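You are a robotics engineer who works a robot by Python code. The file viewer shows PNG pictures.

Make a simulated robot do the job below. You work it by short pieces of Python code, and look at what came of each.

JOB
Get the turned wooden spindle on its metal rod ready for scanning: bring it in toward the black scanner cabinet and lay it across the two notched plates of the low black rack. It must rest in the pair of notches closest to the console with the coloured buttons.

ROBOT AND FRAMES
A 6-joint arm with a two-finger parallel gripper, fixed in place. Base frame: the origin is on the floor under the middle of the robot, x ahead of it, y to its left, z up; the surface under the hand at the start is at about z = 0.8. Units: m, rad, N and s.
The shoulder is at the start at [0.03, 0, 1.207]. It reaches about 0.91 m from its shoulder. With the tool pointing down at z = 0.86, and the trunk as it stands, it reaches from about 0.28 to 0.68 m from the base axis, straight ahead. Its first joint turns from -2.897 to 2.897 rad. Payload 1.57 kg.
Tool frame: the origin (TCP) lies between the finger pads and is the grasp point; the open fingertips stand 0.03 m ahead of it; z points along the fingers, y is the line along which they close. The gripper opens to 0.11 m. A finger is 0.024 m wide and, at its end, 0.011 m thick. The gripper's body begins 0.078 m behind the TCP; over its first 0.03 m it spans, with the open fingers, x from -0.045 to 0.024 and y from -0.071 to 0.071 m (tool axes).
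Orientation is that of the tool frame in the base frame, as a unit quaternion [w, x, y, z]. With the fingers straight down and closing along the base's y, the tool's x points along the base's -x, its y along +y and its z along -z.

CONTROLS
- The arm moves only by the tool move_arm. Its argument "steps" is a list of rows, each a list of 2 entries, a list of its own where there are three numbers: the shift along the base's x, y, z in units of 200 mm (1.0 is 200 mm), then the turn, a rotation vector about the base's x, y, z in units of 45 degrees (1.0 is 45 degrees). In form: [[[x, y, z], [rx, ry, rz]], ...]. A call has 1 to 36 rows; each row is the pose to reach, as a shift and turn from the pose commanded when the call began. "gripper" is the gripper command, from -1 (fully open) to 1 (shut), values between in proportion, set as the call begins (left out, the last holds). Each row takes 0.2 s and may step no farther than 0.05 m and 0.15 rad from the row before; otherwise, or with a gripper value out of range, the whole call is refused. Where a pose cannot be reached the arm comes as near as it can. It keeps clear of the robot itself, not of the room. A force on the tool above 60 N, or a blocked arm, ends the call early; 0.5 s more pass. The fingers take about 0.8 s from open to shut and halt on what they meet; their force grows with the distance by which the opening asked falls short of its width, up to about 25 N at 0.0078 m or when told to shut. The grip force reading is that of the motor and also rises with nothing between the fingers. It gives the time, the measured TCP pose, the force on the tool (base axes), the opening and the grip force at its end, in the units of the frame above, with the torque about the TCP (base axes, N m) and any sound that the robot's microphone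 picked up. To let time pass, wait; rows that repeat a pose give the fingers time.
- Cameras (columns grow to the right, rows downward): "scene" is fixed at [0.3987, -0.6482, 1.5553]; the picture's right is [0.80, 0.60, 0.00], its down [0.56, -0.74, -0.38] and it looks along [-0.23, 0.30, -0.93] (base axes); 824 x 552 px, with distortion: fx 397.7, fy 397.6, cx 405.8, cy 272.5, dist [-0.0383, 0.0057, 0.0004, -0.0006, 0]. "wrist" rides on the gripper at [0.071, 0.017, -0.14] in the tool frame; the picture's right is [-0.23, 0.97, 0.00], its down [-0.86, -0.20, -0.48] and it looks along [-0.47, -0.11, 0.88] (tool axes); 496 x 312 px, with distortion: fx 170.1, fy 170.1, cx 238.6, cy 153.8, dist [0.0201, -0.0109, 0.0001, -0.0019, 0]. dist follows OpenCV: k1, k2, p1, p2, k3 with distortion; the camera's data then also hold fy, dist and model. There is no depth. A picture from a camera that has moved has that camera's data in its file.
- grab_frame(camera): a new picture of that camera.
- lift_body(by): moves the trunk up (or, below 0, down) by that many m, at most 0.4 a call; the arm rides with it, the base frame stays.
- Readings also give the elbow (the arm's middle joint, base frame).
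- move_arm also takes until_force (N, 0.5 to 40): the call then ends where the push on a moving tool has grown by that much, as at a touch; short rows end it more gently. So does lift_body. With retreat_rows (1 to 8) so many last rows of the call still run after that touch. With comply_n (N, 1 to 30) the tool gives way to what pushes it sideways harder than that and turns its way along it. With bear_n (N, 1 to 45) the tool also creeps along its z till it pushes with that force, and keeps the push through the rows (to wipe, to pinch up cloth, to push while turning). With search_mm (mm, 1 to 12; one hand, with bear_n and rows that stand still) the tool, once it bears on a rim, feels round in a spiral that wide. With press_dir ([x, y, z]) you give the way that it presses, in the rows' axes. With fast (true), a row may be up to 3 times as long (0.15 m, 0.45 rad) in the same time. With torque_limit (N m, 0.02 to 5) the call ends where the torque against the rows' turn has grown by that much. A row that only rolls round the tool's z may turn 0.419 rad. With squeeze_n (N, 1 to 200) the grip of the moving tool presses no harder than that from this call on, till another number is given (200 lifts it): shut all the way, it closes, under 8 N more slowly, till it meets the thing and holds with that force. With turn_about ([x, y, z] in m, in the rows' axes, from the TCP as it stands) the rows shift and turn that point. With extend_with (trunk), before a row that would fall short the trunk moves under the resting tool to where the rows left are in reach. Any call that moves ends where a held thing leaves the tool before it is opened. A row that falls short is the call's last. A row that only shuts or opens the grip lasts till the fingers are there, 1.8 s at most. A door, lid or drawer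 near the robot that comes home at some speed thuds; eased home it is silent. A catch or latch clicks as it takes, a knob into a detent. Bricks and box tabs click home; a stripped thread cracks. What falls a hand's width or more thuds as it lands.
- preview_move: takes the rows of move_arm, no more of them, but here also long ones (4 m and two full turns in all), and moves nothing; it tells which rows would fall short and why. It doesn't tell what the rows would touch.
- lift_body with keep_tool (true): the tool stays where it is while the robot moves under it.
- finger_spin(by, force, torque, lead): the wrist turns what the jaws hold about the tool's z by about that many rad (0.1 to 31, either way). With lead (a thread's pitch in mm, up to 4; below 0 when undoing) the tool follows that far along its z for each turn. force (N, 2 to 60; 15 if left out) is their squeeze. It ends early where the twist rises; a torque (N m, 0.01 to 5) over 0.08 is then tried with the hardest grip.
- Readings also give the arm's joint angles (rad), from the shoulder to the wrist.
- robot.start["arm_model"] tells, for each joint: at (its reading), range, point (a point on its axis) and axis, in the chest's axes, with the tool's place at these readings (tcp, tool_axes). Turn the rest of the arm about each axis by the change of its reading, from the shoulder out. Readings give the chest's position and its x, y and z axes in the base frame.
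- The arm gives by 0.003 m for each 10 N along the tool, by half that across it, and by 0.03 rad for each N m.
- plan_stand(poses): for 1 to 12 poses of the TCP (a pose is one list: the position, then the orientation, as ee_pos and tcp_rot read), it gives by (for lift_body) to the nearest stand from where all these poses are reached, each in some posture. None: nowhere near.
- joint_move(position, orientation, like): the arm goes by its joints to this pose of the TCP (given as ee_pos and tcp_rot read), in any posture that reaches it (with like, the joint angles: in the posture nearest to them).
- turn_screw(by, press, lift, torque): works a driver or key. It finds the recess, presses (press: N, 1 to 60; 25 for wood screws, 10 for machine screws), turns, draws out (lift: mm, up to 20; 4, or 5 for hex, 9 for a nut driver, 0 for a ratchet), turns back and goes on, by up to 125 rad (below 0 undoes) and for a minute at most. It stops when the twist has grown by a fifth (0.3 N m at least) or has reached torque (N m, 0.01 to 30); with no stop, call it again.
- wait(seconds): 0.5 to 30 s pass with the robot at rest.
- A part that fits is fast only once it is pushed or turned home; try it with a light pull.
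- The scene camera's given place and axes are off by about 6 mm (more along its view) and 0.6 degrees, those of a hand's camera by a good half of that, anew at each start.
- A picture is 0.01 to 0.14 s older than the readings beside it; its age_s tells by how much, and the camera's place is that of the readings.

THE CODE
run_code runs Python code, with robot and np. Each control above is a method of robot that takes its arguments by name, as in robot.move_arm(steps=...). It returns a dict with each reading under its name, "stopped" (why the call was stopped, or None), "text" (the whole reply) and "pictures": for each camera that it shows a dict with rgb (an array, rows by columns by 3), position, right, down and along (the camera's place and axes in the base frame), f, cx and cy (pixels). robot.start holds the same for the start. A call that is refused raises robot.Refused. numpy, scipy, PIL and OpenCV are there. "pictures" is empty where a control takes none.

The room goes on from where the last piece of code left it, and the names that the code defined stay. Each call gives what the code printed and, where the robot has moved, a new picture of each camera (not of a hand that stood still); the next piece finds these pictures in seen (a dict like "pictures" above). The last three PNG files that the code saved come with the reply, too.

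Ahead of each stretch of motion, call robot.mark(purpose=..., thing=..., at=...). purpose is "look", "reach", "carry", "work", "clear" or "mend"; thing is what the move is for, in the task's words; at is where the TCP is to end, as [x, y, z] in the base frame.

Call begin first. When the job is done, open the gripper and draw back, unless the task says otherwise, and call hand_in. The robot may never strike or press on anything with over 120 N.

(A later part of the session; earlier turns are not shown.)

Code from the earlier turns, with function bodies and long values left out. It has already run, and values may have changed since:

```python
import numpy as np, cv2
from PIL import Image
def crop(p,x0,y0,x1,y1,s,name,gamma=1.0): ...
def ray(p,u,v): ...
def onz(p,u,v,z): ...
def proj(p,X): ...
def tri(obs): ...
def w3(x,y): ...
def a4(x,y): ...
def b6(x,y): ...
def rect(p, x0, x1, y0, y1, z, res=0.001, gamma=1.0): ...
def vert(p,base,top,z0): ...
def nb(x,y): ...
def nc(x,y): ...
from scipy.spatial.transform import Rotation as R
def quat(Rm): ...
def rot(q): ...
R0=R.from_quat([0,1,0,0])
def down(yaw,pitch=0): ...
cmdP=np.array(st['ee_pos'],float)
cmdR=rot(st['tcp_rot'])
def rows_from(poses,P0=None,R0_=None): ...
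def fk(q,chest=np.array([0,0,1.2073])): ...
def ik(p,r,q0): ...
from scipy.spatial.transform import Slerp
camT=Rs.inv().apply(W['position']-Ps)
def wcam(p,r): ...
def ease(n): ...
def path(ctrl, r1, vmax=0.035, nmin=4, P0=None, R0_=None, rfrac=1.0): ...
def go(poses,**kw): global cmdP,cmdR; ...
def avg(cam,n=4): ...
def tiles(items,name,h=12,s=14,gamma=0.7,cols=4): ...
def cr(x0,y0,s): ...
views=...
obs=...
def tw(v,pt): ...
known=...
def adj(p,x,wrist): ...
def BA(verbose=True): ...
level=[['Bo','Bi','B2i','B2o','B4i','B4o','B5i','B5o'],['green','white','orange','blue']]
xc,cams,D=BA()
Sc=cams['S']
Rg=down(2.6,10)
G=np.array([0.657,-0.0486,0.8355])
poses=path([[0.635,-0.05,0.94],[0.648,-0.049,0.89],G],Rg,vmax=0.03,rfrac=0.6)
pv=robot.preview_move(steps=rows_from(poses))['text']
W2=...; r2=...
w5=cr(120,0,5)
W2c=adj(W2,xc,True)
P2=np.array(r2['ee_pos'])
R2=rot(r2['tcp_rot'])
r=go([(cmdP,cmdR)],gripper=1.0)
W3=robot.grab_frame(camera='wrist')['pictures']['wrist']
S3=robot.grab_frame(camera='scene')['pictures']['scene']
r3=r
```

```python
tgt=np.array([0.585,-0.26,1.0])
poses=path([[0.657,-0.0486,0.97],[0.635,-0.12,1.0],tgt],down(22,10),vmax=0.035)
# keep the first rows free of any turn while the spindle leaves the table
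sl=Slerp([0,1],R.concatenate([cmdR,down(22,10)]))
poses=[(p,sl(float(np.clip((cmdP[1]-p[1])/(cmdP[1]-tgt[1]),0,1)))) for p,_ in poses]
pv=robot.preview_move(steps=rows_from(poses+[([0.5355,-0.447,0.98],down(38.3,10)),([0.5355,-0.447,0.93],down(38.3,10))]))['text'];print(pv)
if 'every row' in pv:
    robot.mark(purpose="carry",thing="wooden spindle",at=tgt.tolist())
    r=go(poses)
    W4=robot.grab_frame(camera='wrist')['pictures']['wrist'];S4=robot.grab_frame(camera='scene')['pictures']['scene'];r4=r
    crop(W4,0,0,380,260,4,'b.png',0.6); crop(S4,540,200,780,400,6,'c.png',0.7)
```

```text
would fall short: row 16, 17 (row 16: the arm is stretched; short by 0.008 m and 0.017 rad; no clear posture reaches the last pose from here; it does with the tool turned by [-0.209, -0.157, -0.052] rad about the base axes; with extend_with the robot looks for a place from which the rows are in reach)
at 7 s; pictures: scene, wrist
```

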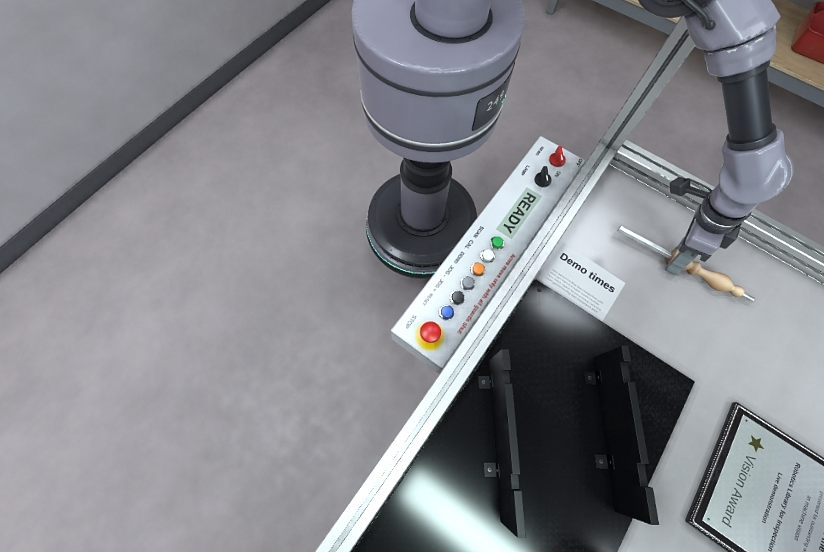

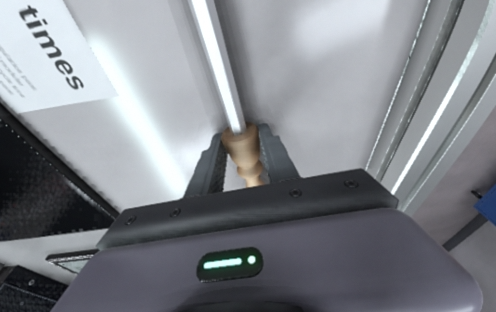

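```python
def hand(yaw,roll,pitch=10): return R.from_euler('z',yaw,degrees=True)*R.from_euler('x',-roll,degrees=True)*R.from_euler('y',-pitch,degrees=True)*R0
tgt=np.array([0.585,-0.27,1.0]); Rm=hand(24,8)
poses=path([[0.657,-0.0486,0.97],[0.635,-0.12,1.0],tgt],Rm,vmax=0.035)
sl=Slerp([0,1],R.concatenate([cmdR,Rm]))
poses=[(p,sl(float(np.clip((cmdP[1]-p[1])/(cmdP[1]-tgt[1]),0,1)))) for p,_ in poses]
pv=robot.preview_move(steps=rows_from(poses+[([0.5335,-0.444,0.98],hand(38.3,12)),([0.5335,-0.444,0.925],hand(38.3,12)),([0.51,-0.44,1.04],hand(38.3,12))]))['text'];print(pv)
print(ik(np.array([0.5335,-0.444,0.93]),hand(38.3,12),np.array([ 0.7718,1.4785,0,0.5,-0.2679,1.532,-1.95])))
if 'every row' in pv:
    robot.mark(purpose="carry",thing="wooden spindle",at=tgt.tolist())
    r=go(poses)
    W4=robot.grab_frame(camera='wrist')['pictures']['wrist'];S4=robot.grab_frame(camera='scene')['pictures']['scene'];r4=r
    crop(W4,0,0,380,260,4,'b.png',0.6); crop(S4,540,200,780,400,6,'c.png',0.7)
```

```text
every row is in reach
(array([ 0.7757,  1.1724,  0.    ,  0.977 , -0.0265,  0.9017, -1.8353]), np.float64(1.1772816936398822e-11))
t: 10.1
ee_pos: [0.5835, -0.2708, 1.0004]
tcp_rot: [0.102, -0.212, 0.971, -0.051]
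force: [-0.5, -0.4, -1.8]
moment: [0.01, 0.04, 0.0]
width: 0.0356
finger_force: 24.9
joint angles: [0.475, 0.88, 0.0, 1.335, -0.138, 0.82, -1.171]
elbow: [0.2858, -0.1306, 1.3973]
joints allow a turn about the tool's z of: [4.189, -1.745]
trunk travel left (down, up): [-0.2, 0.39]
chest position: [-0.0002, -0.0003, 1.2073]
chest axes: [[1.0, 0.0, 0.0], [0.0, 1.0, 0.0], [0.0, 0.0, 1.0]]
at 10 s; pictures: scene, wrist, b.png, c.png
```

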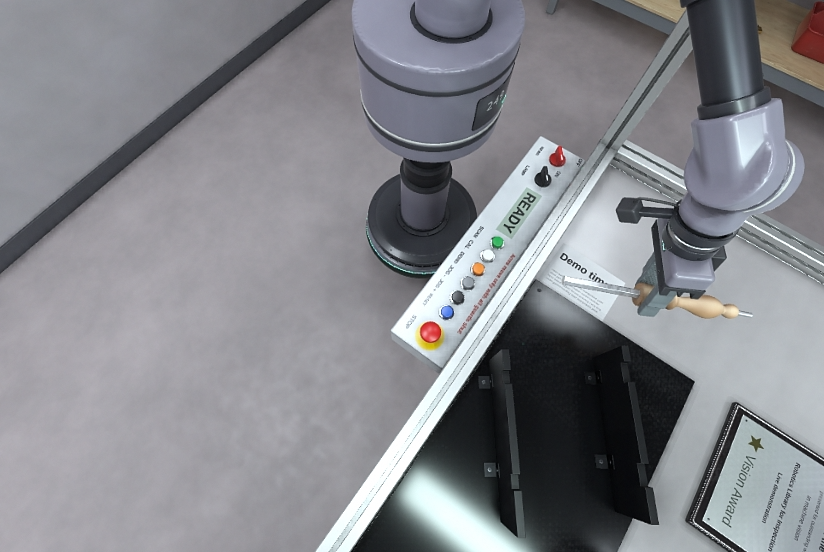

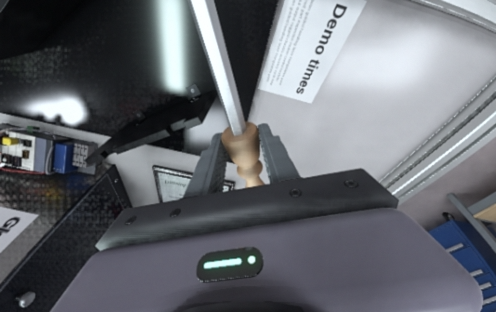

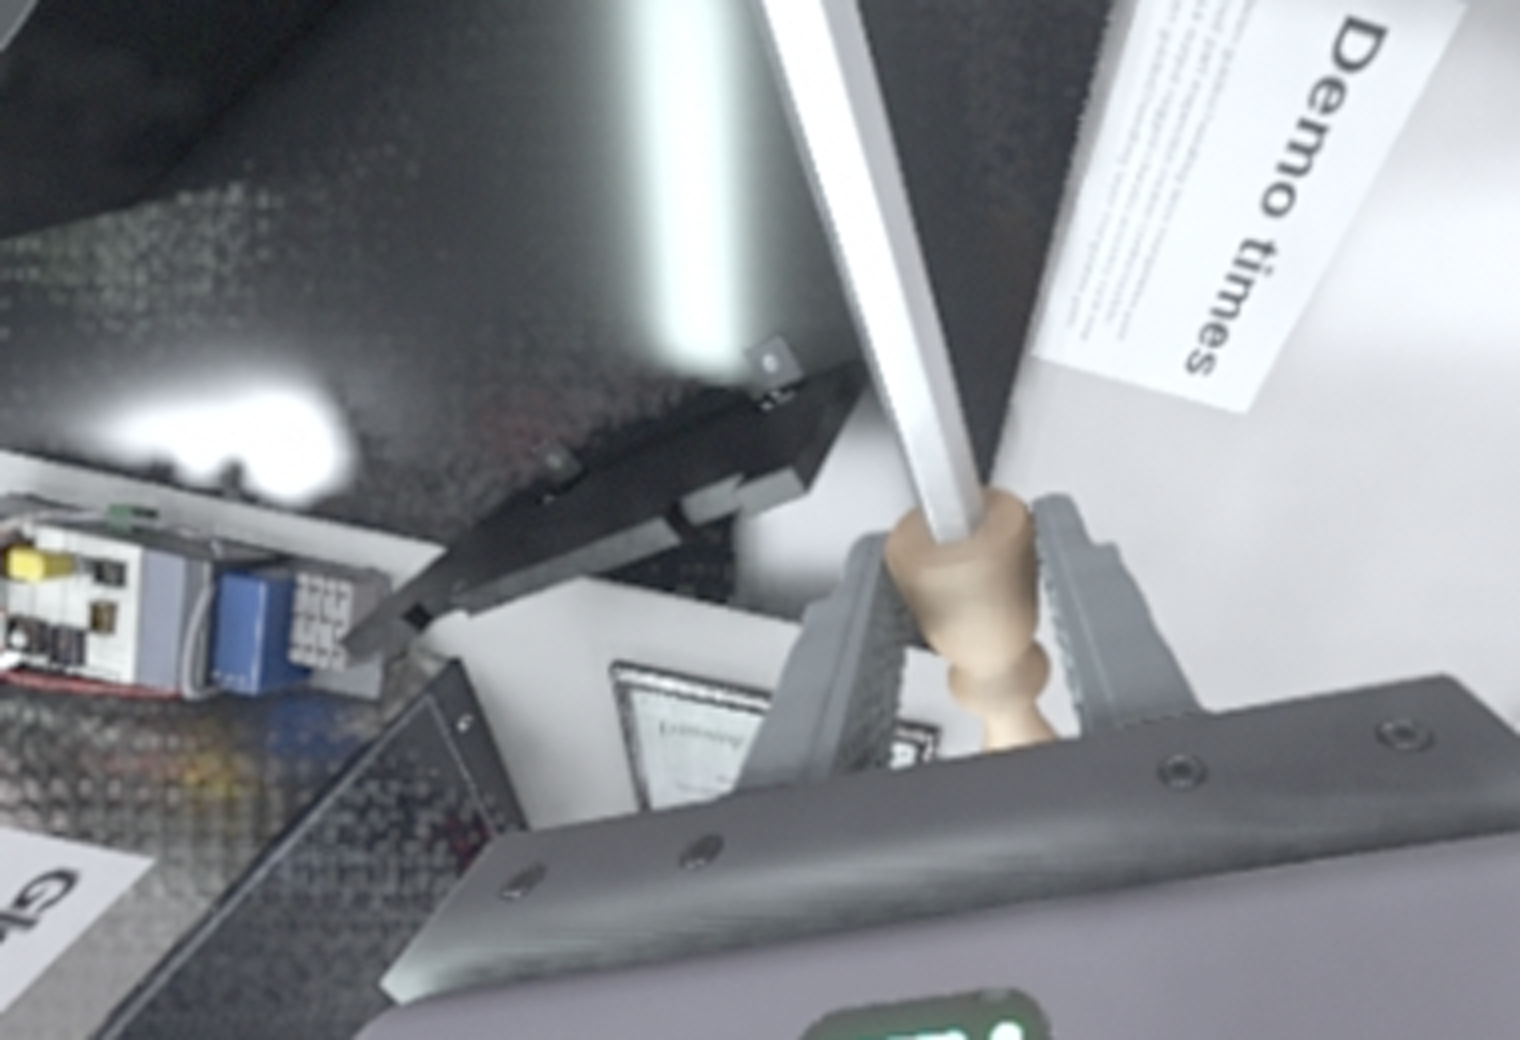

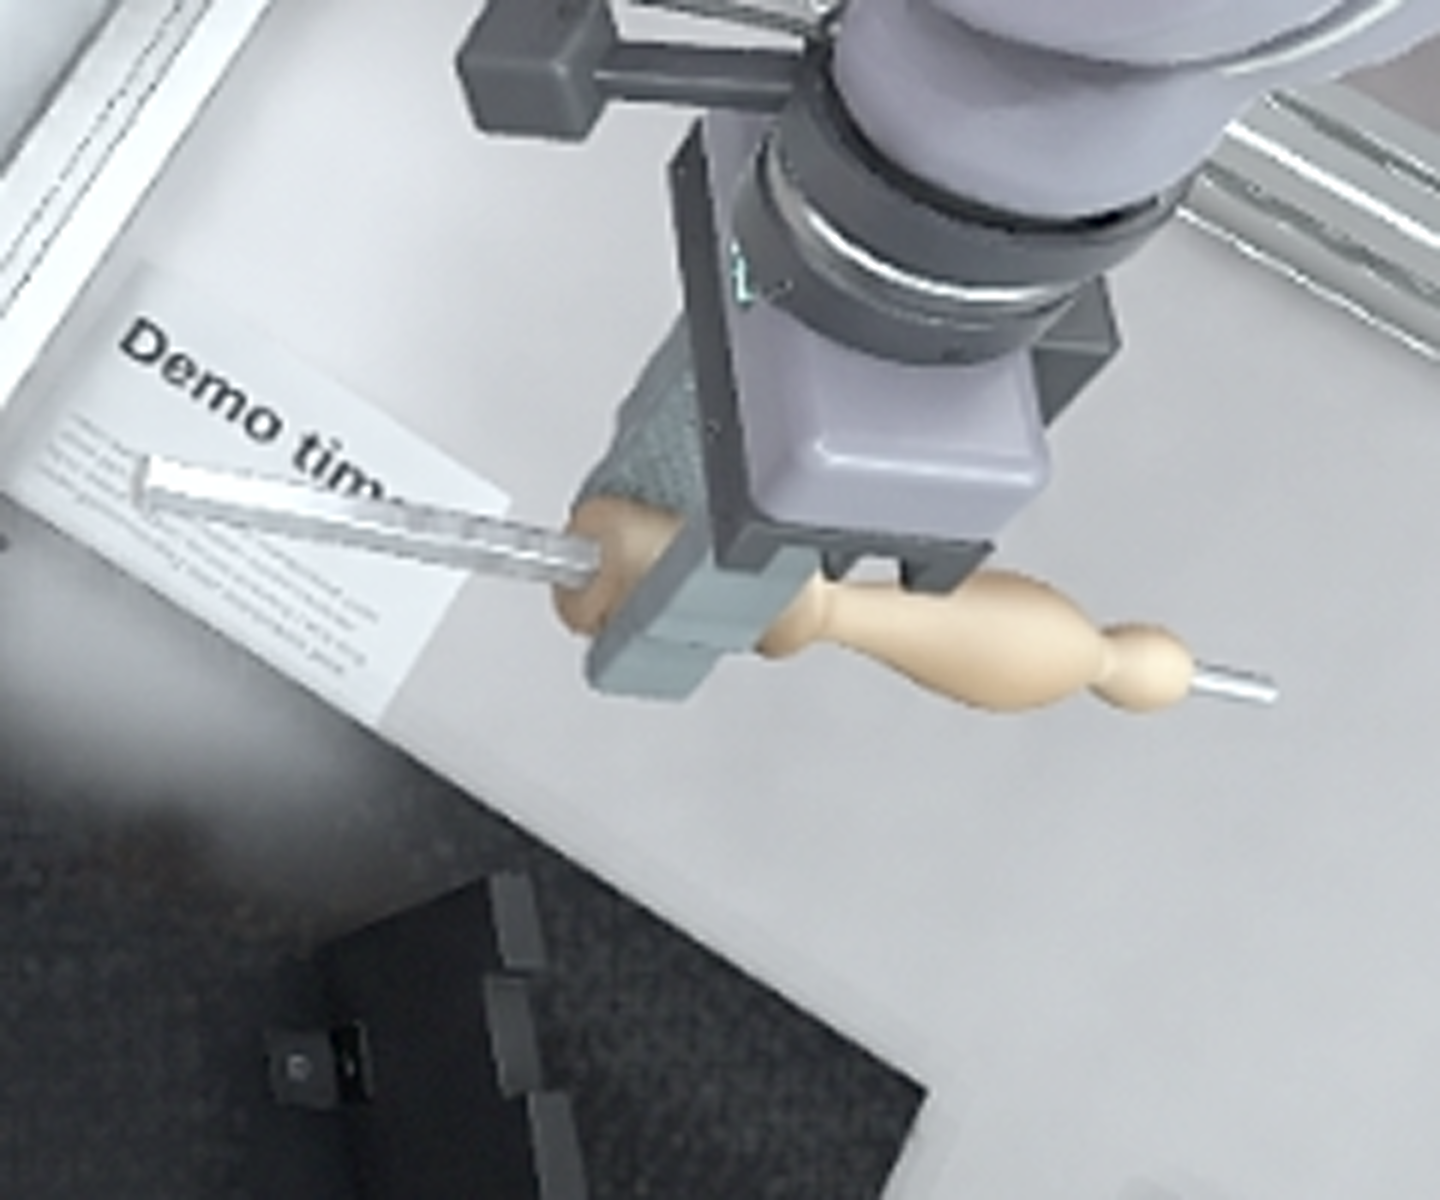

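```python
w4=cr(0,0,4); s6=cr(540,200,6); s7=cr(610,170,7)
def pose(r): return (np.array(r['ee_pos']),rot(r['tcp_rot']))
views['W2']=(W2,pose(r2)); views['W4']=(W4,pose(r4))
obs['paperA']+=[('W4',*w4(1247,413),.5),('W2',118.5,94.5,1.0)]
obs['cup']+=[('W2',*w5(605,660),.6)]
obs['foot']+=[('W4',*w4(769,360),.4)]
obs['Bo']+=[('W4',*w4(806,489),.5)]; obs['Bi']+=[('W4',*w4(794,465),.5)]
obs['B2i']+=[('W4',*w4(664,516),.5)]; obs['B2o']+=[('W4',*w4(680,540),.5)]
obs['B1o']=[('S',*nc(574,370),.4),('W4',*w4(745,510),.8)]
obs['B1i']=[('S',*nc(480,372),.4),('W4',*w4(733,489),.8)]
obs['foot2']=[('S',*a4(644,647),.4),('W4',*w4(555,460),.7)]
level[0]+=['B1o','B1i']; level.append(['foot','foot2'])
known+=[('S',tw('W4',[0.012,-0.0288,0.03]),*s6(592,688),1.0),('S',tw('W4',[-0.012,-0.0288,0.03]),*s6(685,699),1.0),
        ('S',tw('W2',[0.012,-0.047,0.03]),*s7(366,745),1.0),('S',tw('W2',[-0.012,-0.047,0.03]),*s7(443,783),1.0)]
xc,cams,D=BA()
Sc=cams['S']; P3,R3=pose(r3); P4,R4=pose(r4)
sp={}
for n,a,b in [('end',(68,415),(143,485)),('knob',(890,847),(1143,667)),('tip',(1010,912),(1277,692))]:
    X=onz(Sc,*s7(*a),0.8175); t=R3.inv().apply(X-P3); sp[n]=t
    print(n,X,t,'pred-obs px',proj(Sc,P4+R4.apply(t))[0]-s6(*b))
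d=W4['rgb'].astype(float); e=W3['rgb'].astype(float)
Image.fromarray(cv2.resize(np.hstack([W3['rgb'][0:190,180:290],W4['rgb'][0:190,180:290]]),None,fx=6,fy=6,interpolation=cv2.INTER_CUBIC)).save('a.png')
```

```text
cost 22.378937620617243 cam [ 0.0001  0.0035 -0.0044 -0.0027  0.0056  0.0109 -0.0005 -0.0006  0.0012
 -0.002  -0.008  -0.0064]
paperA [ 0.5977 -0.1532  0.7996] [0.0009 0.0009 0.0015] [[0.2, -0.1], [-0.6, -0.2], [0.2, -0.2], [1.0, 0.7]]
screw [ 0.4595 -0.2802  0.8111] [0.0009 0.001  0.0015] [[-0.0, -0.1], [-0.0, 0.1], [-0.3, -1.1]]
foot [ 0.62   -0.3763  0.8134] [0.001  0.0009 0.0016] [[-0.0, 0.1], [-0.2, 0.1], [0.5, -0.0]]
rodend [ 0.5304 -0.0534  0.8115] [0.0012 0.0014 0.0033] [[-0.0, -0.0], [0.0, 0.0]]
cup [ 0.6466 -0.0494  0.8172] [0.0012 0.0008 0.002 ] [[0.2, -0.0], [-0.2, 0.5], [0.0, -0.5]]
Bo [ 0.618  -0.33    0.9164] [0.0008 0.0009 0.0014] [[-0.2, 0.3], [-0.2, 0.0], [0.8, 0.4]]
Bi [ 0.6096 -0.336   0.9163] [0.0008 0.0008 0.0013] [[0.2, -0.1], [-0.1, -0.3], [-0.2, 0.2]]
B2i [ 0.6428 -0.3835  0.9163] [0.0009 0.0009 0.0014] [[0.2, -0.1], [-0.0, -0.0], [-0.2, -0.1]]
B2o [ 0.6516 -0.3777  0.9167] [0.0009 0.0009 0.0014] [[-0.2, 0.1], [0.3, 0.2], [0.1, -0.3]]
B4i [ 0.7288 -0.5067  0.9163] [0.0012 0.0011 0.0014] [[0.2, -0.0], [-0.3, -0.2]]
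B4o [ 0.7374 -0.5011  0.9164] [0.0012 0.0011 0.0014] [[-0.1, -0.0], [0.1, 0.3]]
B5i [ 0.7562 -0.5462  0.9163] [0.0014 0.0012 0.0015] [[0.1, -0.0], [-0.3, -0.1]]
B5o [ 0.7648 -0.5402  0.9165] [0.0014 0.0012 0.0015] [[-0.3, 0.0], [0.6, 0.5]]
Bbase [ 0.6101 -0.3375  0.8115] [0.0013 0.0014 0.0021] [[-0.4, -0.1], [0.1, 0.4]]
green [ 0.3362 -0.2352  0.8048] [0.0012 0.0013 0.0023] [[-0.1, -0.0], [0.1, 0.1]]
white [ 0.3355 -0.2736  0.8048] [0.0012 0.0013 0.0023] [[0.2, 0.1], [-0.1, -0.3]]
orange [ 0.3357 -0.3115  0.8049] [0.0012 0.0012 0.0023] [[-0.1, 0.1], [0.2, -0.0]]
blue [ 0.3351 -0.4249  0.8048] [0.0012 0.0012 0.0023] [[-0.1, -0.2], [-0.1, 0.3]]
ccorner [ 0.2693 -0.5193  0.7962] [0.0015 0.0017 0.0036] [[0.0, 0.0], [-0.0, -0.0]]
ccorner2 [0.2713 0.0861 0.7881] [0.0016 0.01   0.0118] [[-0.1, 0.1], [0.0, 0.0]]
lcd1 [ 0.3179 -0.0752  0.8022] [0.0014 0.0034 0.0057] [[-0.4, 0.1], [0.3, 0.3]]
lcd2 [ 0.3546 -0.0753  0.8033] [0.0015 0.0032 0.0053] [[0.2, -0.1], [-0.2, -0.2]]
lcd3 [ 0.3546 -0.2076  0.8005] [0.0014 0.0021 0.0044] [[0.5, -0.1], [-0.4, -0.4]]
lcd4 [ 0.3166 -0.2072  0.8014] [0.0013 0.002  0.0045] [[0.2, -0.0], [-0.2, -0.2]]
B1o [ 0.6326 -0.3515  0.9166] [0.001  0.001  0.0014] [[-0.3, 0.2], [0.9, 0.5]]
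B1i [ 0.6241 -0.3574  0.9164] [0.0009 0.0009 0.0014] [[0.1, -0.1], [-0.2, -0.2]]
foot2 [ 0.7015 -0.4919  0.8133] [0.0013 0.0011 0.0017] [[0.1, -0.0], [-0.3, -0.3]]
S [-0.5434 -0.3977]
S [ 0.15  -0.322]
S [-0.4979 -0.9275]
S [0.8978 1.063 ]
W1 [ 0.2028 -0.8012]
W1 [0.8687 0.6139]
W1 [-1.9774 -0.5879]
W1 [-1.1474 -0.1314]
S [-0.5086 -0.5803]
S [ 0.8145 -0.4175]
S [-1.0408  0.0438]
S [-0.1046 -0.1325]
end [ 0.5315 -0.0592  0.8175] [ 0.1265 -0.0032 -0.0039] pred-obs px [ 1.4001 -0.3915]
knob [ 0.7882 -0.0437  0.8175] [-0.1268  0.0019  0.0401] pred-obs px [ 0.4507 -0.5634]
tip [ 0.8241 -0.042   0.8175] [-0.1622  0.0022  0.0463] pred-obs px [ 1.4088 -0.2337]
at 10 s; pictures: a.png
```

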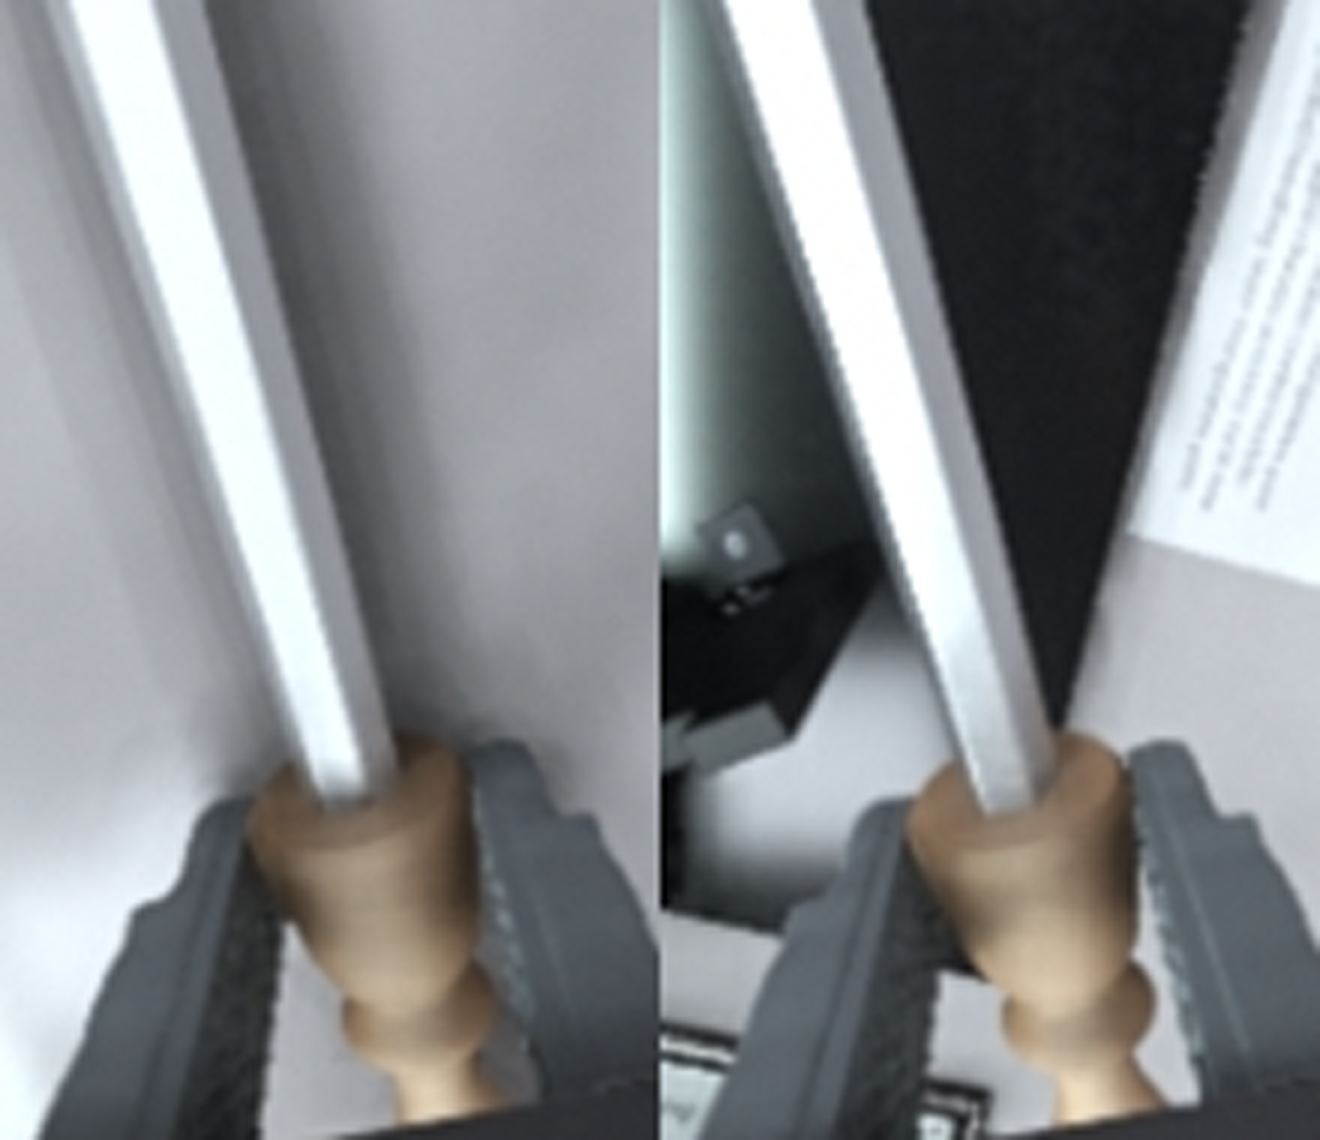

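```python
zt=0.9164
A=np.array([onz(Sc,*nb(*q),zt) for q in [(335,420),(436,418),(350,612),(452,612)]])
B=np.array([D[n] for n in ('B1i','B1o','B2i','B2o')])
ca=A.mean(0);cb=B.mean(0);print(ca,cb,np.linalg.norm(cb-ca),np.degrees(np.arctan2(*(cb-ca)[[1,0]])))
tk=np.array([-0.1268,0.0020,0.0401]); te=np.array([0.1265,-0.0026,-0.0039])
u_t=(tk-te)/np.linalg.norm(tk-te)
def place(a,b,roll=12):
    u=(b-a)/np.linalg.norm(b-a); Rr=hand(38,roll)
    v=Rr.apply(u_t); ax=np.cross(v,u); Rr=R.from_rotvec(ax/np.linalg.norm(ax)*np.arcsin(np.linalg.norm(ax)))*Rr
    return b-Rr.apply(tk),Rr
Pf,Rf=place(np.r_[ca[:2],0.912],np.r_[cb[:2],0.9165]); print(Pf,quat(Rf))
off=np.array([0.0008,0.001,0])   # commanded minus measured so far
Ph=Pf+[0,0,0.026]+off
poses=path([[0.555,-0.38,1.0],Ph+[0,0,0.04],Ph],Rf,vmax=0.03,rfrac=0.8)
for p,rr in poses: print(p,p+rr.apply(tk),p+rr.apply(te))
pv=robot.preview_move(steps=rows_from(poses+[(Pf,Rf)]))['text'];print(pv)
if 'every row' in pv:
    robot.mark(purpose="carry",thing="wooden spindle",at=Ph.tolist())
    r=go(poses)
    W5=robot.grab_frame(camera='wrist')['pictures']['wrist'];S5=robot.grab_frame(camera='scene')['pictures']['scene'];r5=r
    crop(W5,100,0,360,200,5,'b.png',0.55); crop(S5,450,300,690,430,6,'c.png',0.55)
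```

```text
[ 0.483  -0.4894  0.9164] [ 0.6378 -0.3675  0.9165] 0.19696810175201704 38.23450087031927
[ 0.5314 -0.4462  0.9308] [0.12660219325045569, -0.3230947333879614, 0.9354593194396598, -0.06706369803869436]
[ 0.5839 -0.2739  1.    ] [ 0.7043 -0.22    0.9825] [ 0.4719 -0.3302  0.9823]
[ 0.5808 -0.2854  1.    ] [ 0.7002 -0.2295  0.9828] [ 0.4698 -0.3436  0.982 ]
[ 0.5757 -0.3035  0.9999] [ 0.6938 -0.2445  0.9831] [ 0.4665 -0.3647  0.9815]
[ 0.5691 -0.3266  0.9995] [ 0.6852 -0.2638  0.9833] [ 0.4622 -0.3917  0.9807]
[ 0.5614 -0.3529  0.9984] [ 0.6751 -0.2857  0.9828] [ 0.4573 -0.4223  0.9792]
[ 0.5531 -0.3803  0.9962] [ 0.6642 -0.3086  0.9811] [ 0.4521 -0.454   0.9765]
[ 0.5451 -0.4061  0.9918] [ 0.6533 -0.3303  0.9772] [ 0.4472 -0.4839  0.9718]
[ 0.5381 -0.4277  0.984 ] [ 0.6444 -0.3491  0.9697] [ 0.4425 -0.5082  0.9638]
[ 0.5336 -0.4411  0.972 ] [ 0.6399 -0.3625  0.9577] [ 0.438  -0.5216  0.9518]
[ 0.5323 -0.4449  0.9609] [ 0.6386 -0.3663  0.9466] [ 0.4367 -0.5254  0.9407]
[ 0.5322 -0.4452  0.9568] [ 0.6386 -0.3665  0.9425] [ 0.4366 -0.5256  0.9366]
every row is in reach
t: 12.5
ee_pos: [0.5311, -0.4462, 0.9554]
tcp_rot: [0.128, -0.321, 0.936, -0.071]
force: [0.7, -0.8, -1.3]
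moment: [-0.02, 0.04, 0.0]
width: 0.0356
finger_force: 24.8
joint angles: [0.787, 1.114, 0.0, 1.016, -0.003, 0.915, -1.84]
elbow: [0.2599, -0.2289, 1.3244]
joints allow a turn about the tool's z of: [4.712, -1.047]
trunk travel left (down, up): [-0.2, 0.39]
chest position: [-0.0001, -0.0004, 1.2073]
chest axes: [[1.0, 0.0, -0.0001], [0.0, 1.0, 0.0001], [0.0001, -0.0001, 1.0]]
at 13 s; pictures: scene, wrist, b.png, c.png
```

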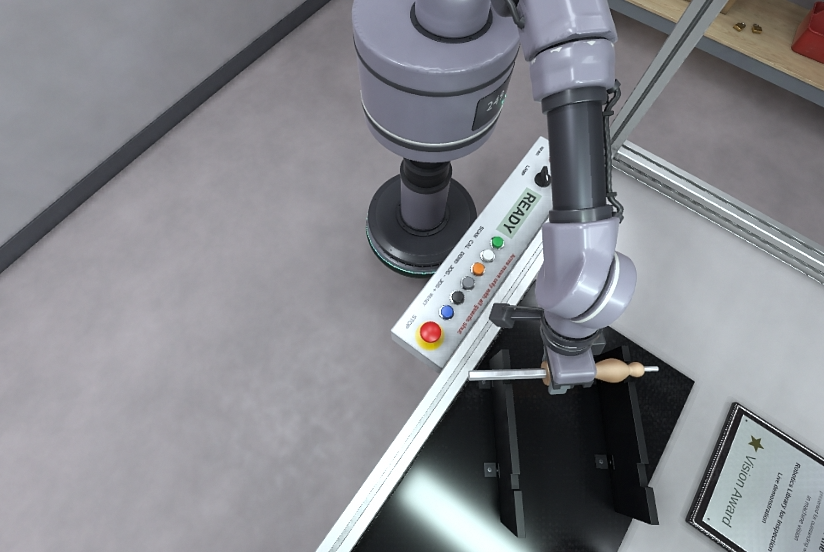

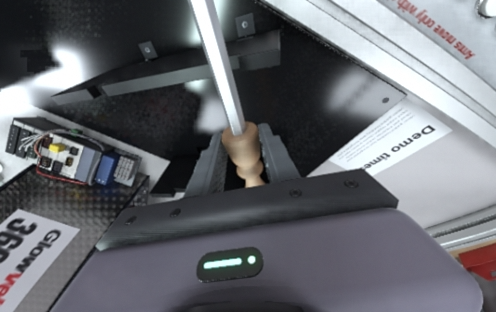

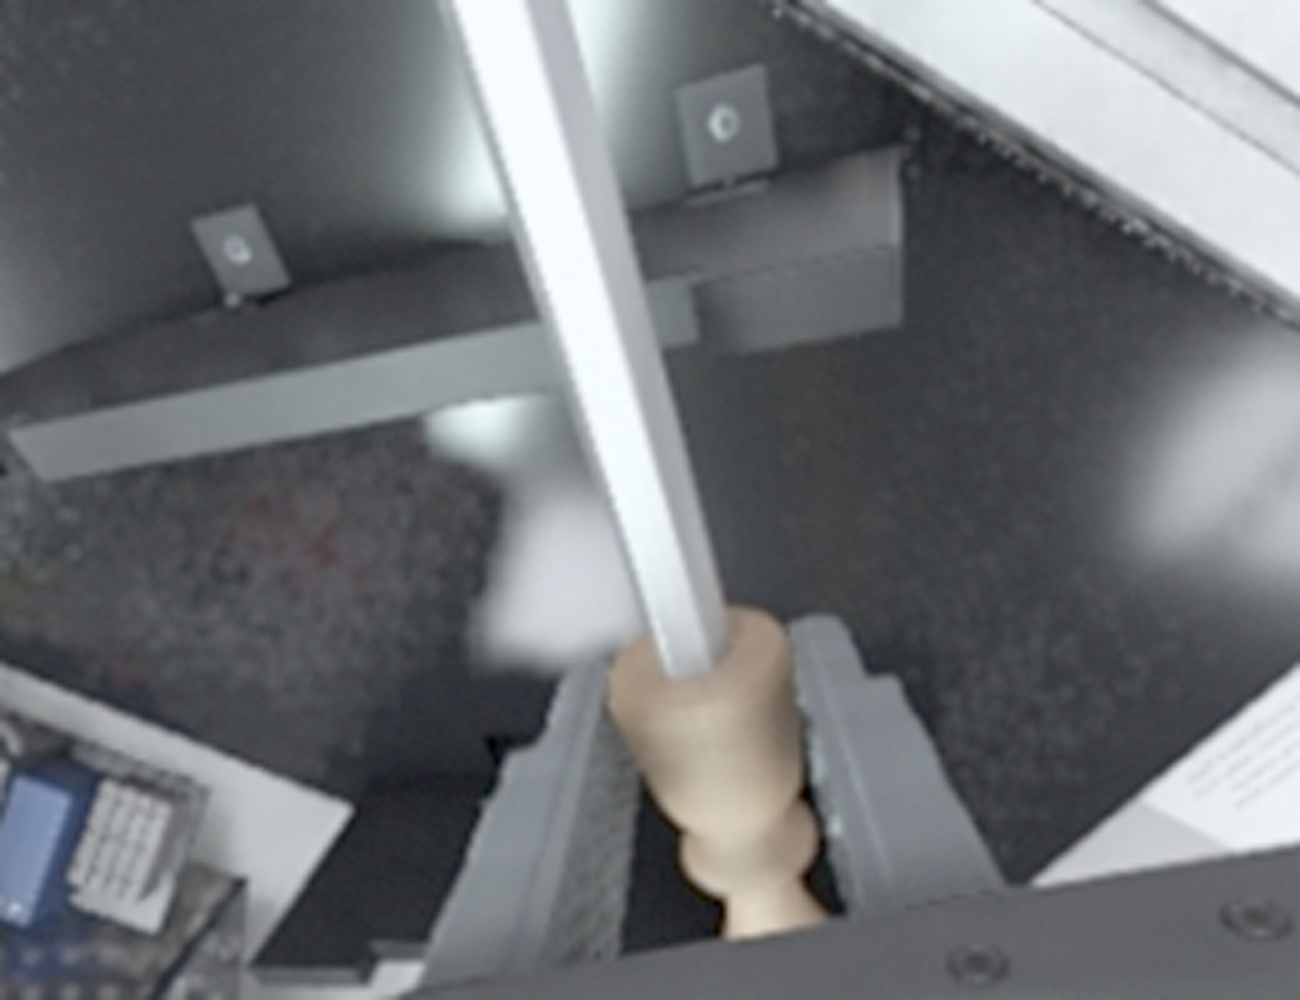

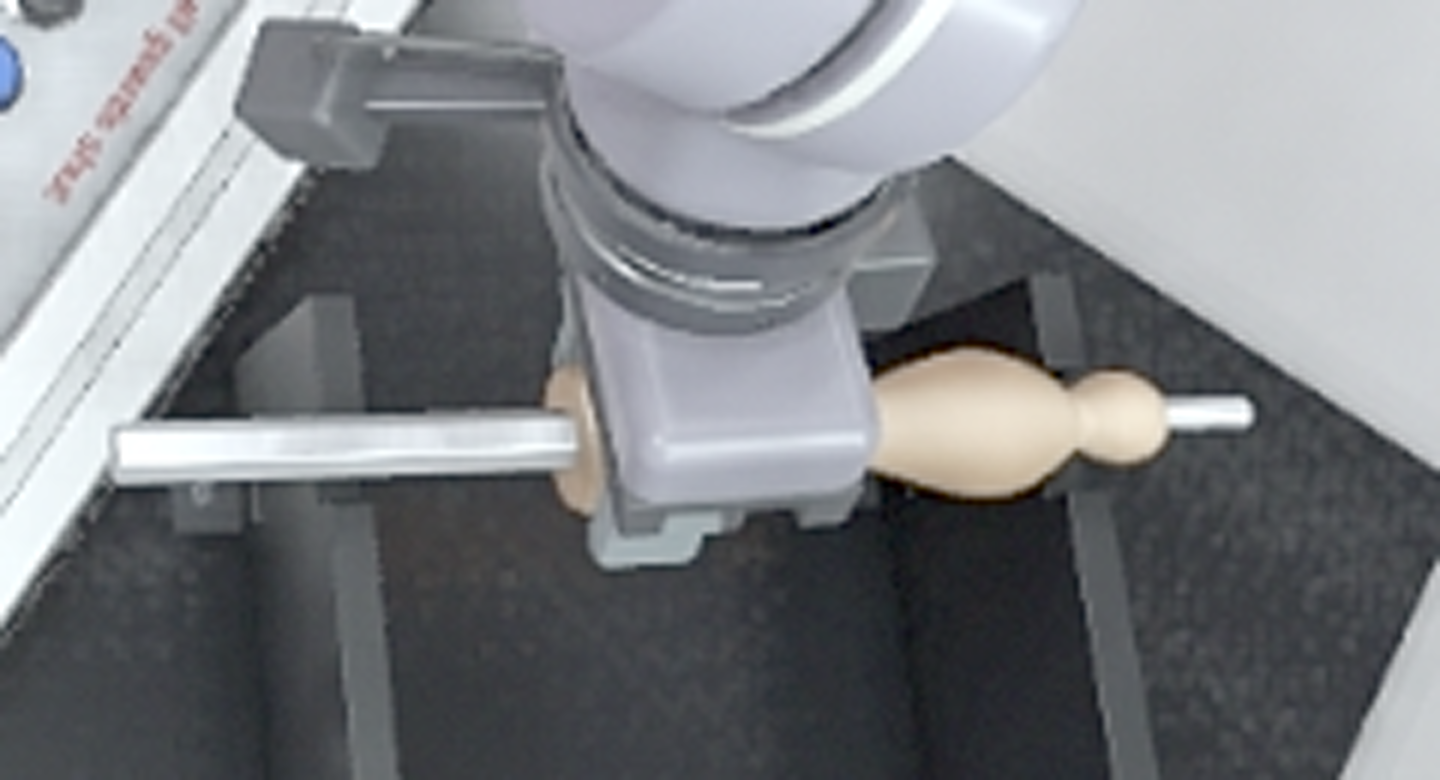

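```python
w5b=cr(100,0,5); s6b=cr(450,300,6)
views['W5']=(W5,pose(r5))
obs['Af1']=[('S',*a4(174,328),.3),('W5',*w5b(724,122),.3)]
obs['Af2']=[('S',*a4(198,680),.3),('W5',*w5b(237,248),.3)]
obs['A0i']=[('S',*nb(305,130),.5),('W5',*w5b(895,243),.7)]
obs['A0o']=[('S',*nb(403,128),.4),('W5',*w5b(901,325),.5)]
obs['A1o']=[('S',*nb(436,418),.4),('W5',*w5b(722,355),1.2)]
obs['A3o']=[('S',*a4(320,696),.4),('W5',*w5b(48,482),.5)]
obs['A3i']=[('S',*a4(292,696),.6),('W5',*w5b(10,432),.5)]
obs['screw']+=[('W5',385.7,100.3,.8)]
level[0]+=['A0i','A0o','A1o','A3o','A3i']; level[-1]+=['Af1','Af2']
xc,cams,D=BA()
Sc=cams['S'];W5c=cams['W5'];P5,R5=pose(r5)
zt=np.mean([D[n][2] for n in level[0]])
A=np.array([onz(Sc,*nb(*q),zt) for q in [(335,420),(436,418),(350,612),(452,612)]])
B=np.array([D[n] for n in ('B1i','B1o','B2i','B2o')])
ca=A.mean(0);cb=B.mean(0);print('notches',ca,cb,zt)
dd=(cb-ca)/np.linalg.norm(cb-ca); nn=np.array([-dd[1],dd[0],0])
def loc(X): return np.array([(X-ca)@dd,(X-ca)@nn,X[2]])
print('A floor',loc(tri([(Sc,*nb(405,436)),(W5c,*w5b(698,342))])[0]))
# rod axis from the two silhouettes' mid planes
def midplane(c,e1,e2):
    ns=[]
    for e in (e1,e2):
        o,a=ray(c,*e[0]);_,b=ray(c,*e[1]);n=np.cross(a,b);ns.append(n/np.linalg.norm(n))
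    n=ns[0]+ns[1];return o,n/np.linalg.norm(n),np.arccos(ns[0]@ns[1])
o1,n1,a1=midplane(Sc,[s6b(125,425),s6b(550,410)],[s6b(125,485),s6b(550,469)])
o2,n2,a2=midplane(W5c,[w5b(441,0),w5b(648,630)],[w5b(568,0),w5b(724,610)])
for s in (-0.05,0,0.05):
    X=np.linalg.solve(np.array([n1,n2,dd]),[n1@o1,n2@o2,dd@ca+s]); print('rod',loc(X),R5.inv().apply(X-P5),a1*np.linalg.norm(X-o1),a2*np.linalg.norm(X-o2))
print('model end',loc(P5+R5.apply(te)),'knob',loc(P5+R5.apply(tk)))
zk=(P5+R5.apply(tk))[2]
for q in [(1118,417),(1118,369),(1118,465),(1078,418),(1168,414),(1252,411),(975,422)]: print(q,loc(onz(Sc,*s6b(*q),zk)))
print('cb',loc(cb))
im=cv2.resize(((W5['rgb'][20:120,170:300]/255.)**.5*255).astype(np.uint8),None,fx=9,fy=9,interpolation=cv2.INTER_CUBIC)
for X in A:
    u,v=proj(W5c,X)[0]; cv2.drawMarker(im,(int((u-170+.5)*9),int((v-20+.5)*9)),(255,0,0),cv2.MARKER_CROSS,14,1)
Image.fromarray(im).save('a.png')
```

```text
cost 27.80886694823176 cam [ 0.0005  0.0031 -0.0033 -0.0021  0.0056  0.0126 -0.0007 -0.0007  0.0009
 -0.0019 -0.0071 -0.0052]
paperA [ 0.5974 -0.1532  0.7997] [0.0008 0.0009 0.0015] [[0.2, -0.2], [-0.6, -0.2], [0.1, -0.3], [1.1, 0.8]]
screw [ 0.4593 -0.2798  0.8113] [0.0008 0.001  0.0014] [[-0.1, -0.1], [-0.0, 0.1], [-0.2, -1.1], [-0.1, 0.0]]
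foot [ 0.6195 -0.3761  0.8133] [0.0009 0.0009 0.0015] [[-0.0, 0.2], [-0.2, 0.0], [0.6, -0.1]]
rodend [ 0.5303 -0.0532  0.8113] [0.0012 0.0014 0.0033] [[-0.1, -0.1], [0.0, 0.1]]
cup [ 0.6466 -0.0494  0.8171] [0.0012 0.0008 0.002 ] [[0.1, -0.0], [-0.3, 0.5], [0.1, -0.5]]
Bo [ 0.6176 -0.33    0.9162] [0.0008 0.0008 0.0013] [[-0.2, 0.3], [-0.2, 0.0], [0.9, 0.3]]
Bi [ 0.6092 -0.336   0.9162] [0.0008 0.0008 0.0013] [[0.2, -0.0], [-0.1, -0.3], [-0.1, 0.1]]
B2i [ 0.6423 -0.3835  0.9162] [0.0008 0.0008 0.0013] [[0.2, 0.0], [-0.0, -0.0], [-0.0, -0.3]]
B2o [ 0.6511 -0.3776  0.9166] [0.0008 0.0008 0.0013] [[-0.2, 0.2], [0.3, 0.2], [0.3, -0.5]]
B4i [ 0.7281 -0.5064  0.9161] [0.0011 0.001  0.0014] [[0.3, -0.0], [-0.4, -0.2]]
B4o [ 0.7366 -0.5008  0.9161] [0.0011 0.001  0.0014] [[-0.1, -0.0], [0.0, 0.3]]
B5i [ 0.7554 -0.5459  0.9161] [0.0011 0.001  0.0014] [[0.2, -0.0], [-0.4, -0.1]]
B5o [ 0.764  -0.5399  0.9163] [0.0012 0.001  0.0014] [[-0.3, 0.0], [0.5, 0.5]]
Bbase [ 0.6097 -0.3372  0.8115] [0.0012 0.0013 0.002 ] [[-0.4, -0.1], [0.1, 0.4]]
green [ 0.3362 -0.2349  0.8054] [0.0012 0.0013 0.0022] [[-0.2, -0.0], [0.1, 0.2]]
white [ 0.3354 -0.2733  0.8054] [0.0012 0.0012 0.0022] [[0.2, 0.1], [-0.1, -0.2]]
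orange [ 0.3356 -0.3111  0.8054] [0.0011 0.0012 0.0021] [[-0.2, 0.1], [0.3, 0.0]]
blue [ 0.3348 -0.4243  0.8053] [0.0012 0.0012 0.0021] [[-0.1, -0.2], [-0.0, 0.3]]
ccorner [ 0.269  -0.5185  0.7971] [0.0014 0.0016 0.0034] [[-0.0, -0.0], [0.0, 0.0]]
ccorner2 [0.2716 0.0888 0.7861] [0.0016 0.0097 0.0116] [[-0.0, 0.0], [0.0, 0.0]]
lcd1 [ 0.3182 -0.0744  0.8017] [0.0014 0.0033 0.0056] [[-0.4, 0.1], [0.4, 0.3]]
lcd2 [ 0.3549 -0.0745  0.8029] [0.0014 0.0031 0.0052] [[0.2, -0.1], [-0.2, -0.2]]
lcd3 [ 0.3546 -0.2073  0.8007] [0.0014 0.002  0.0043] [[0.4, -0.1], [-0.4, -0.3]]
lcd4 [ 0.3166 -0.2068  0.8017] [0.0013 0.0019 0.0043] [[0.2, -0.0], [-0.2, -0.1]]
B1o [ 0.6322 -0.3514  0.9164] [0.0009 0.001  0.0014] [[-0.3, 0.2], [1.1, 0.4]]
B1i [ 0.6237 -0.3573  0.9162] [0.0009 0.0009 0.0014] [[0.1, 0.0], [-0.0, -0.3]]
foot2 [ 0.7007 -0.4917  0.8132] [0.0012 0.001  0.0016] [[0.1, -0.0], [-0.2, -0.4]]
Af1 [ 0.4644 -0.4976  0.8133] [0.0008 0.0009 0.0016] [[0.0, 0.2], [0.1, -0.0]]
Af2 [ 0.5505 -0.6148  0.8131] [0.001  0.001  0.0015] [[-0.1, -0.1], [-0.1, 0.2]]
A0i [ 0.4518 -0.4574  0.9162] [0.0008 0.0009 0.0014] [[-0.0, 0.0], [0.0, 0.0]]
A0o [ 0.461  -0.4504  0.9162] [0.0008 0.0008 0.0014] [[0.1, 0.0], [0.0, -0.1]]
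A1o [ 0.4804 -0.4763  0.9161] [0.0009 0.001  0.0014] [[-0.2, -0.4], [-2.5, 1.4]]
A3o [ 0.5695 -0.5979  0.916 ] [0.0009 0.0009 0.0013] [[0.3, -0.2], [-0.3, -0.1]]
A3i [ 0.5608 -0.6043  0.9162] [0.001  0.0009 0.0014] [[-0.1, -0.0], [-0.0, 0.1]]
S [-0.4968 -0.4043]
S [ 0.2287 -0.3425]
S [-0.8113 -0.6222]
S [0.6234 1.3611]
W1 [ 0.3615 -0.6459]
W1 [1.021  0.7276]
W1 [-2.0225 -0.4957]
W1 [-1.18   -0.0947]
S [-0.3344 -0.4224]
S [ 1.0217 -0.2829]
S [-0.946   0.0229]
S [ 0.0161 -0.1655]
notches [ 0.4826 -0.4888  0.9162] [ 0.6373 -0.3674  0.9163] 0.9161948932896056
A floor [0.0034 0.0092 0.9125]
rod [-0.05    0.0011  0.9358] [ 0.1161 -0.0012 -0.0028] 0.015299688360072538 0.014970663034827459
rod [0.     0.0009 0.9364] [ 0.067  -0.0002  0.0063] 0.01554642594154831 0.015249384885194719
rod [0.05   0.0007 0.9369] [0.0178 0.0008 0.0155] 0.01588049488899849 0.017184204815584712
model end [-0.0604 -0.0003  0.9352] knob [ 0.1967 -0.001   0.9412]
(1118, 417) [ 0.1945 -0.0002  0.9412]
(1118, 369) [0.1974 0.012  0.9412]
(1118, 465) [ 0.1915 -0.0121  0.9412]
(1078, 418) [0.1839 0.     0.9412]
(1168, 414) [0.2078 0.     0.9412]
(1252, 411) [ 0.2302 -0.0001  0.9412]
(975, 422) [0.1567 0.0002 0.9412]
cb [ 0.1967 -0.      0.9163]
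at 13 s; pictures: a.png
```

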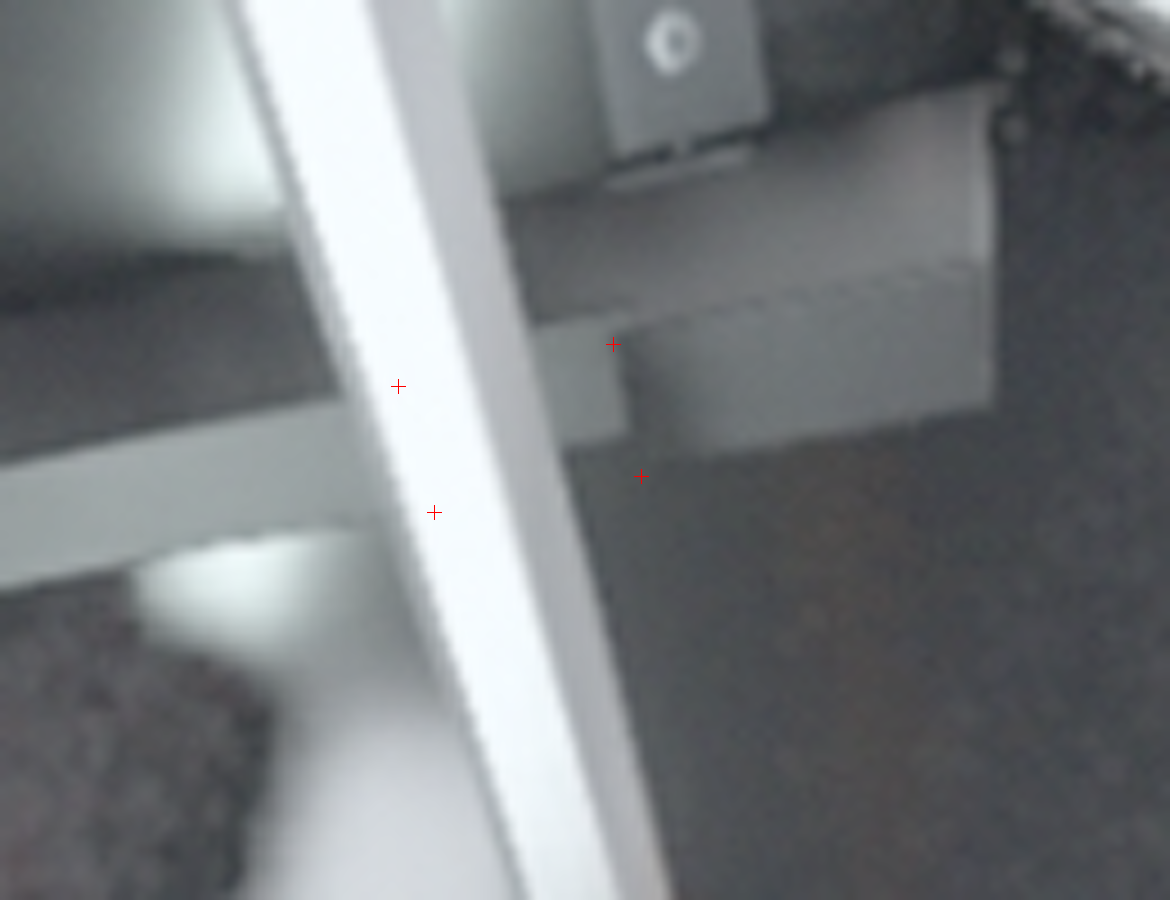

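```python
sh=dd*0.001-nn*0.0005; sh[2]=0
dz=[0.003,0.008,0.013,0.017,0.0195,0.0212,0.0226,0.0238,0.025,0.026,0.027,0.028,0.029]
Pstart=cmdP.copy()
poses=[(Pstart+sh*min(1,z/0.012)-[0,0,z],cmdR) for z in dz]
robot.mark(purpose="carry",thing="wooden spindle",at=(Pstart+sh-[0,0,0.025]).tolist())
r=go(poses,until_force=2.5)
W6=robot.grab_frame(camera='wrist')['pictures']['wrist'];S6=robot.grab_frame(camera='scene')['pictures']['scene'];r6=r
crop(W6,100,0,360,200,5,'b.png',0.55); crop(S6,450,300,690,430,6,'c.png',0.55)
P6,R6=pose(r6); print('knob',loc(P6+R6.apply(tk)),'rod',loc(P6+R6.apply([0.067,-0.0002,0.0063])))
```

```text
t: 15.4
ee_pos: [0.5332, -0.4457, 0.9319]
tcp_rot: [0.128, -0.321, 0.936, -0.07]
force: [-0.1, 0.4, -0.1]
moment: [0.04, -0.02, -0.02]
width: 0.0356
finger_force: 25.0
joint angles: [0.785, 1.164, 0.0, 0.993, 0.016, 0.88, -1.838]
elbow: [0.2629, -0.2344, 1.3094]
joints allow a turn about the tool's z of: [4.712, -1.047]
trunk travel left (down, up): [-0.2, 0.39]
chest position: [-0.0002, -0.0003, 1.2073]
chest axes: [[1.0, 0.0, 0.0], [0.0, 1.0, 0.0], [0.0, 0.0, 1.0]]
stopped in row 12: the force on the tool changed by as much as was asked; the commanded pose now lies on the row's line, as far along as the tool got
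knob [ 0.1986 -0.0018  0.9178] rod [0.0019 0.     0.9129]
at 15 s; pictures: scene, wrist, b.png, c.png
```

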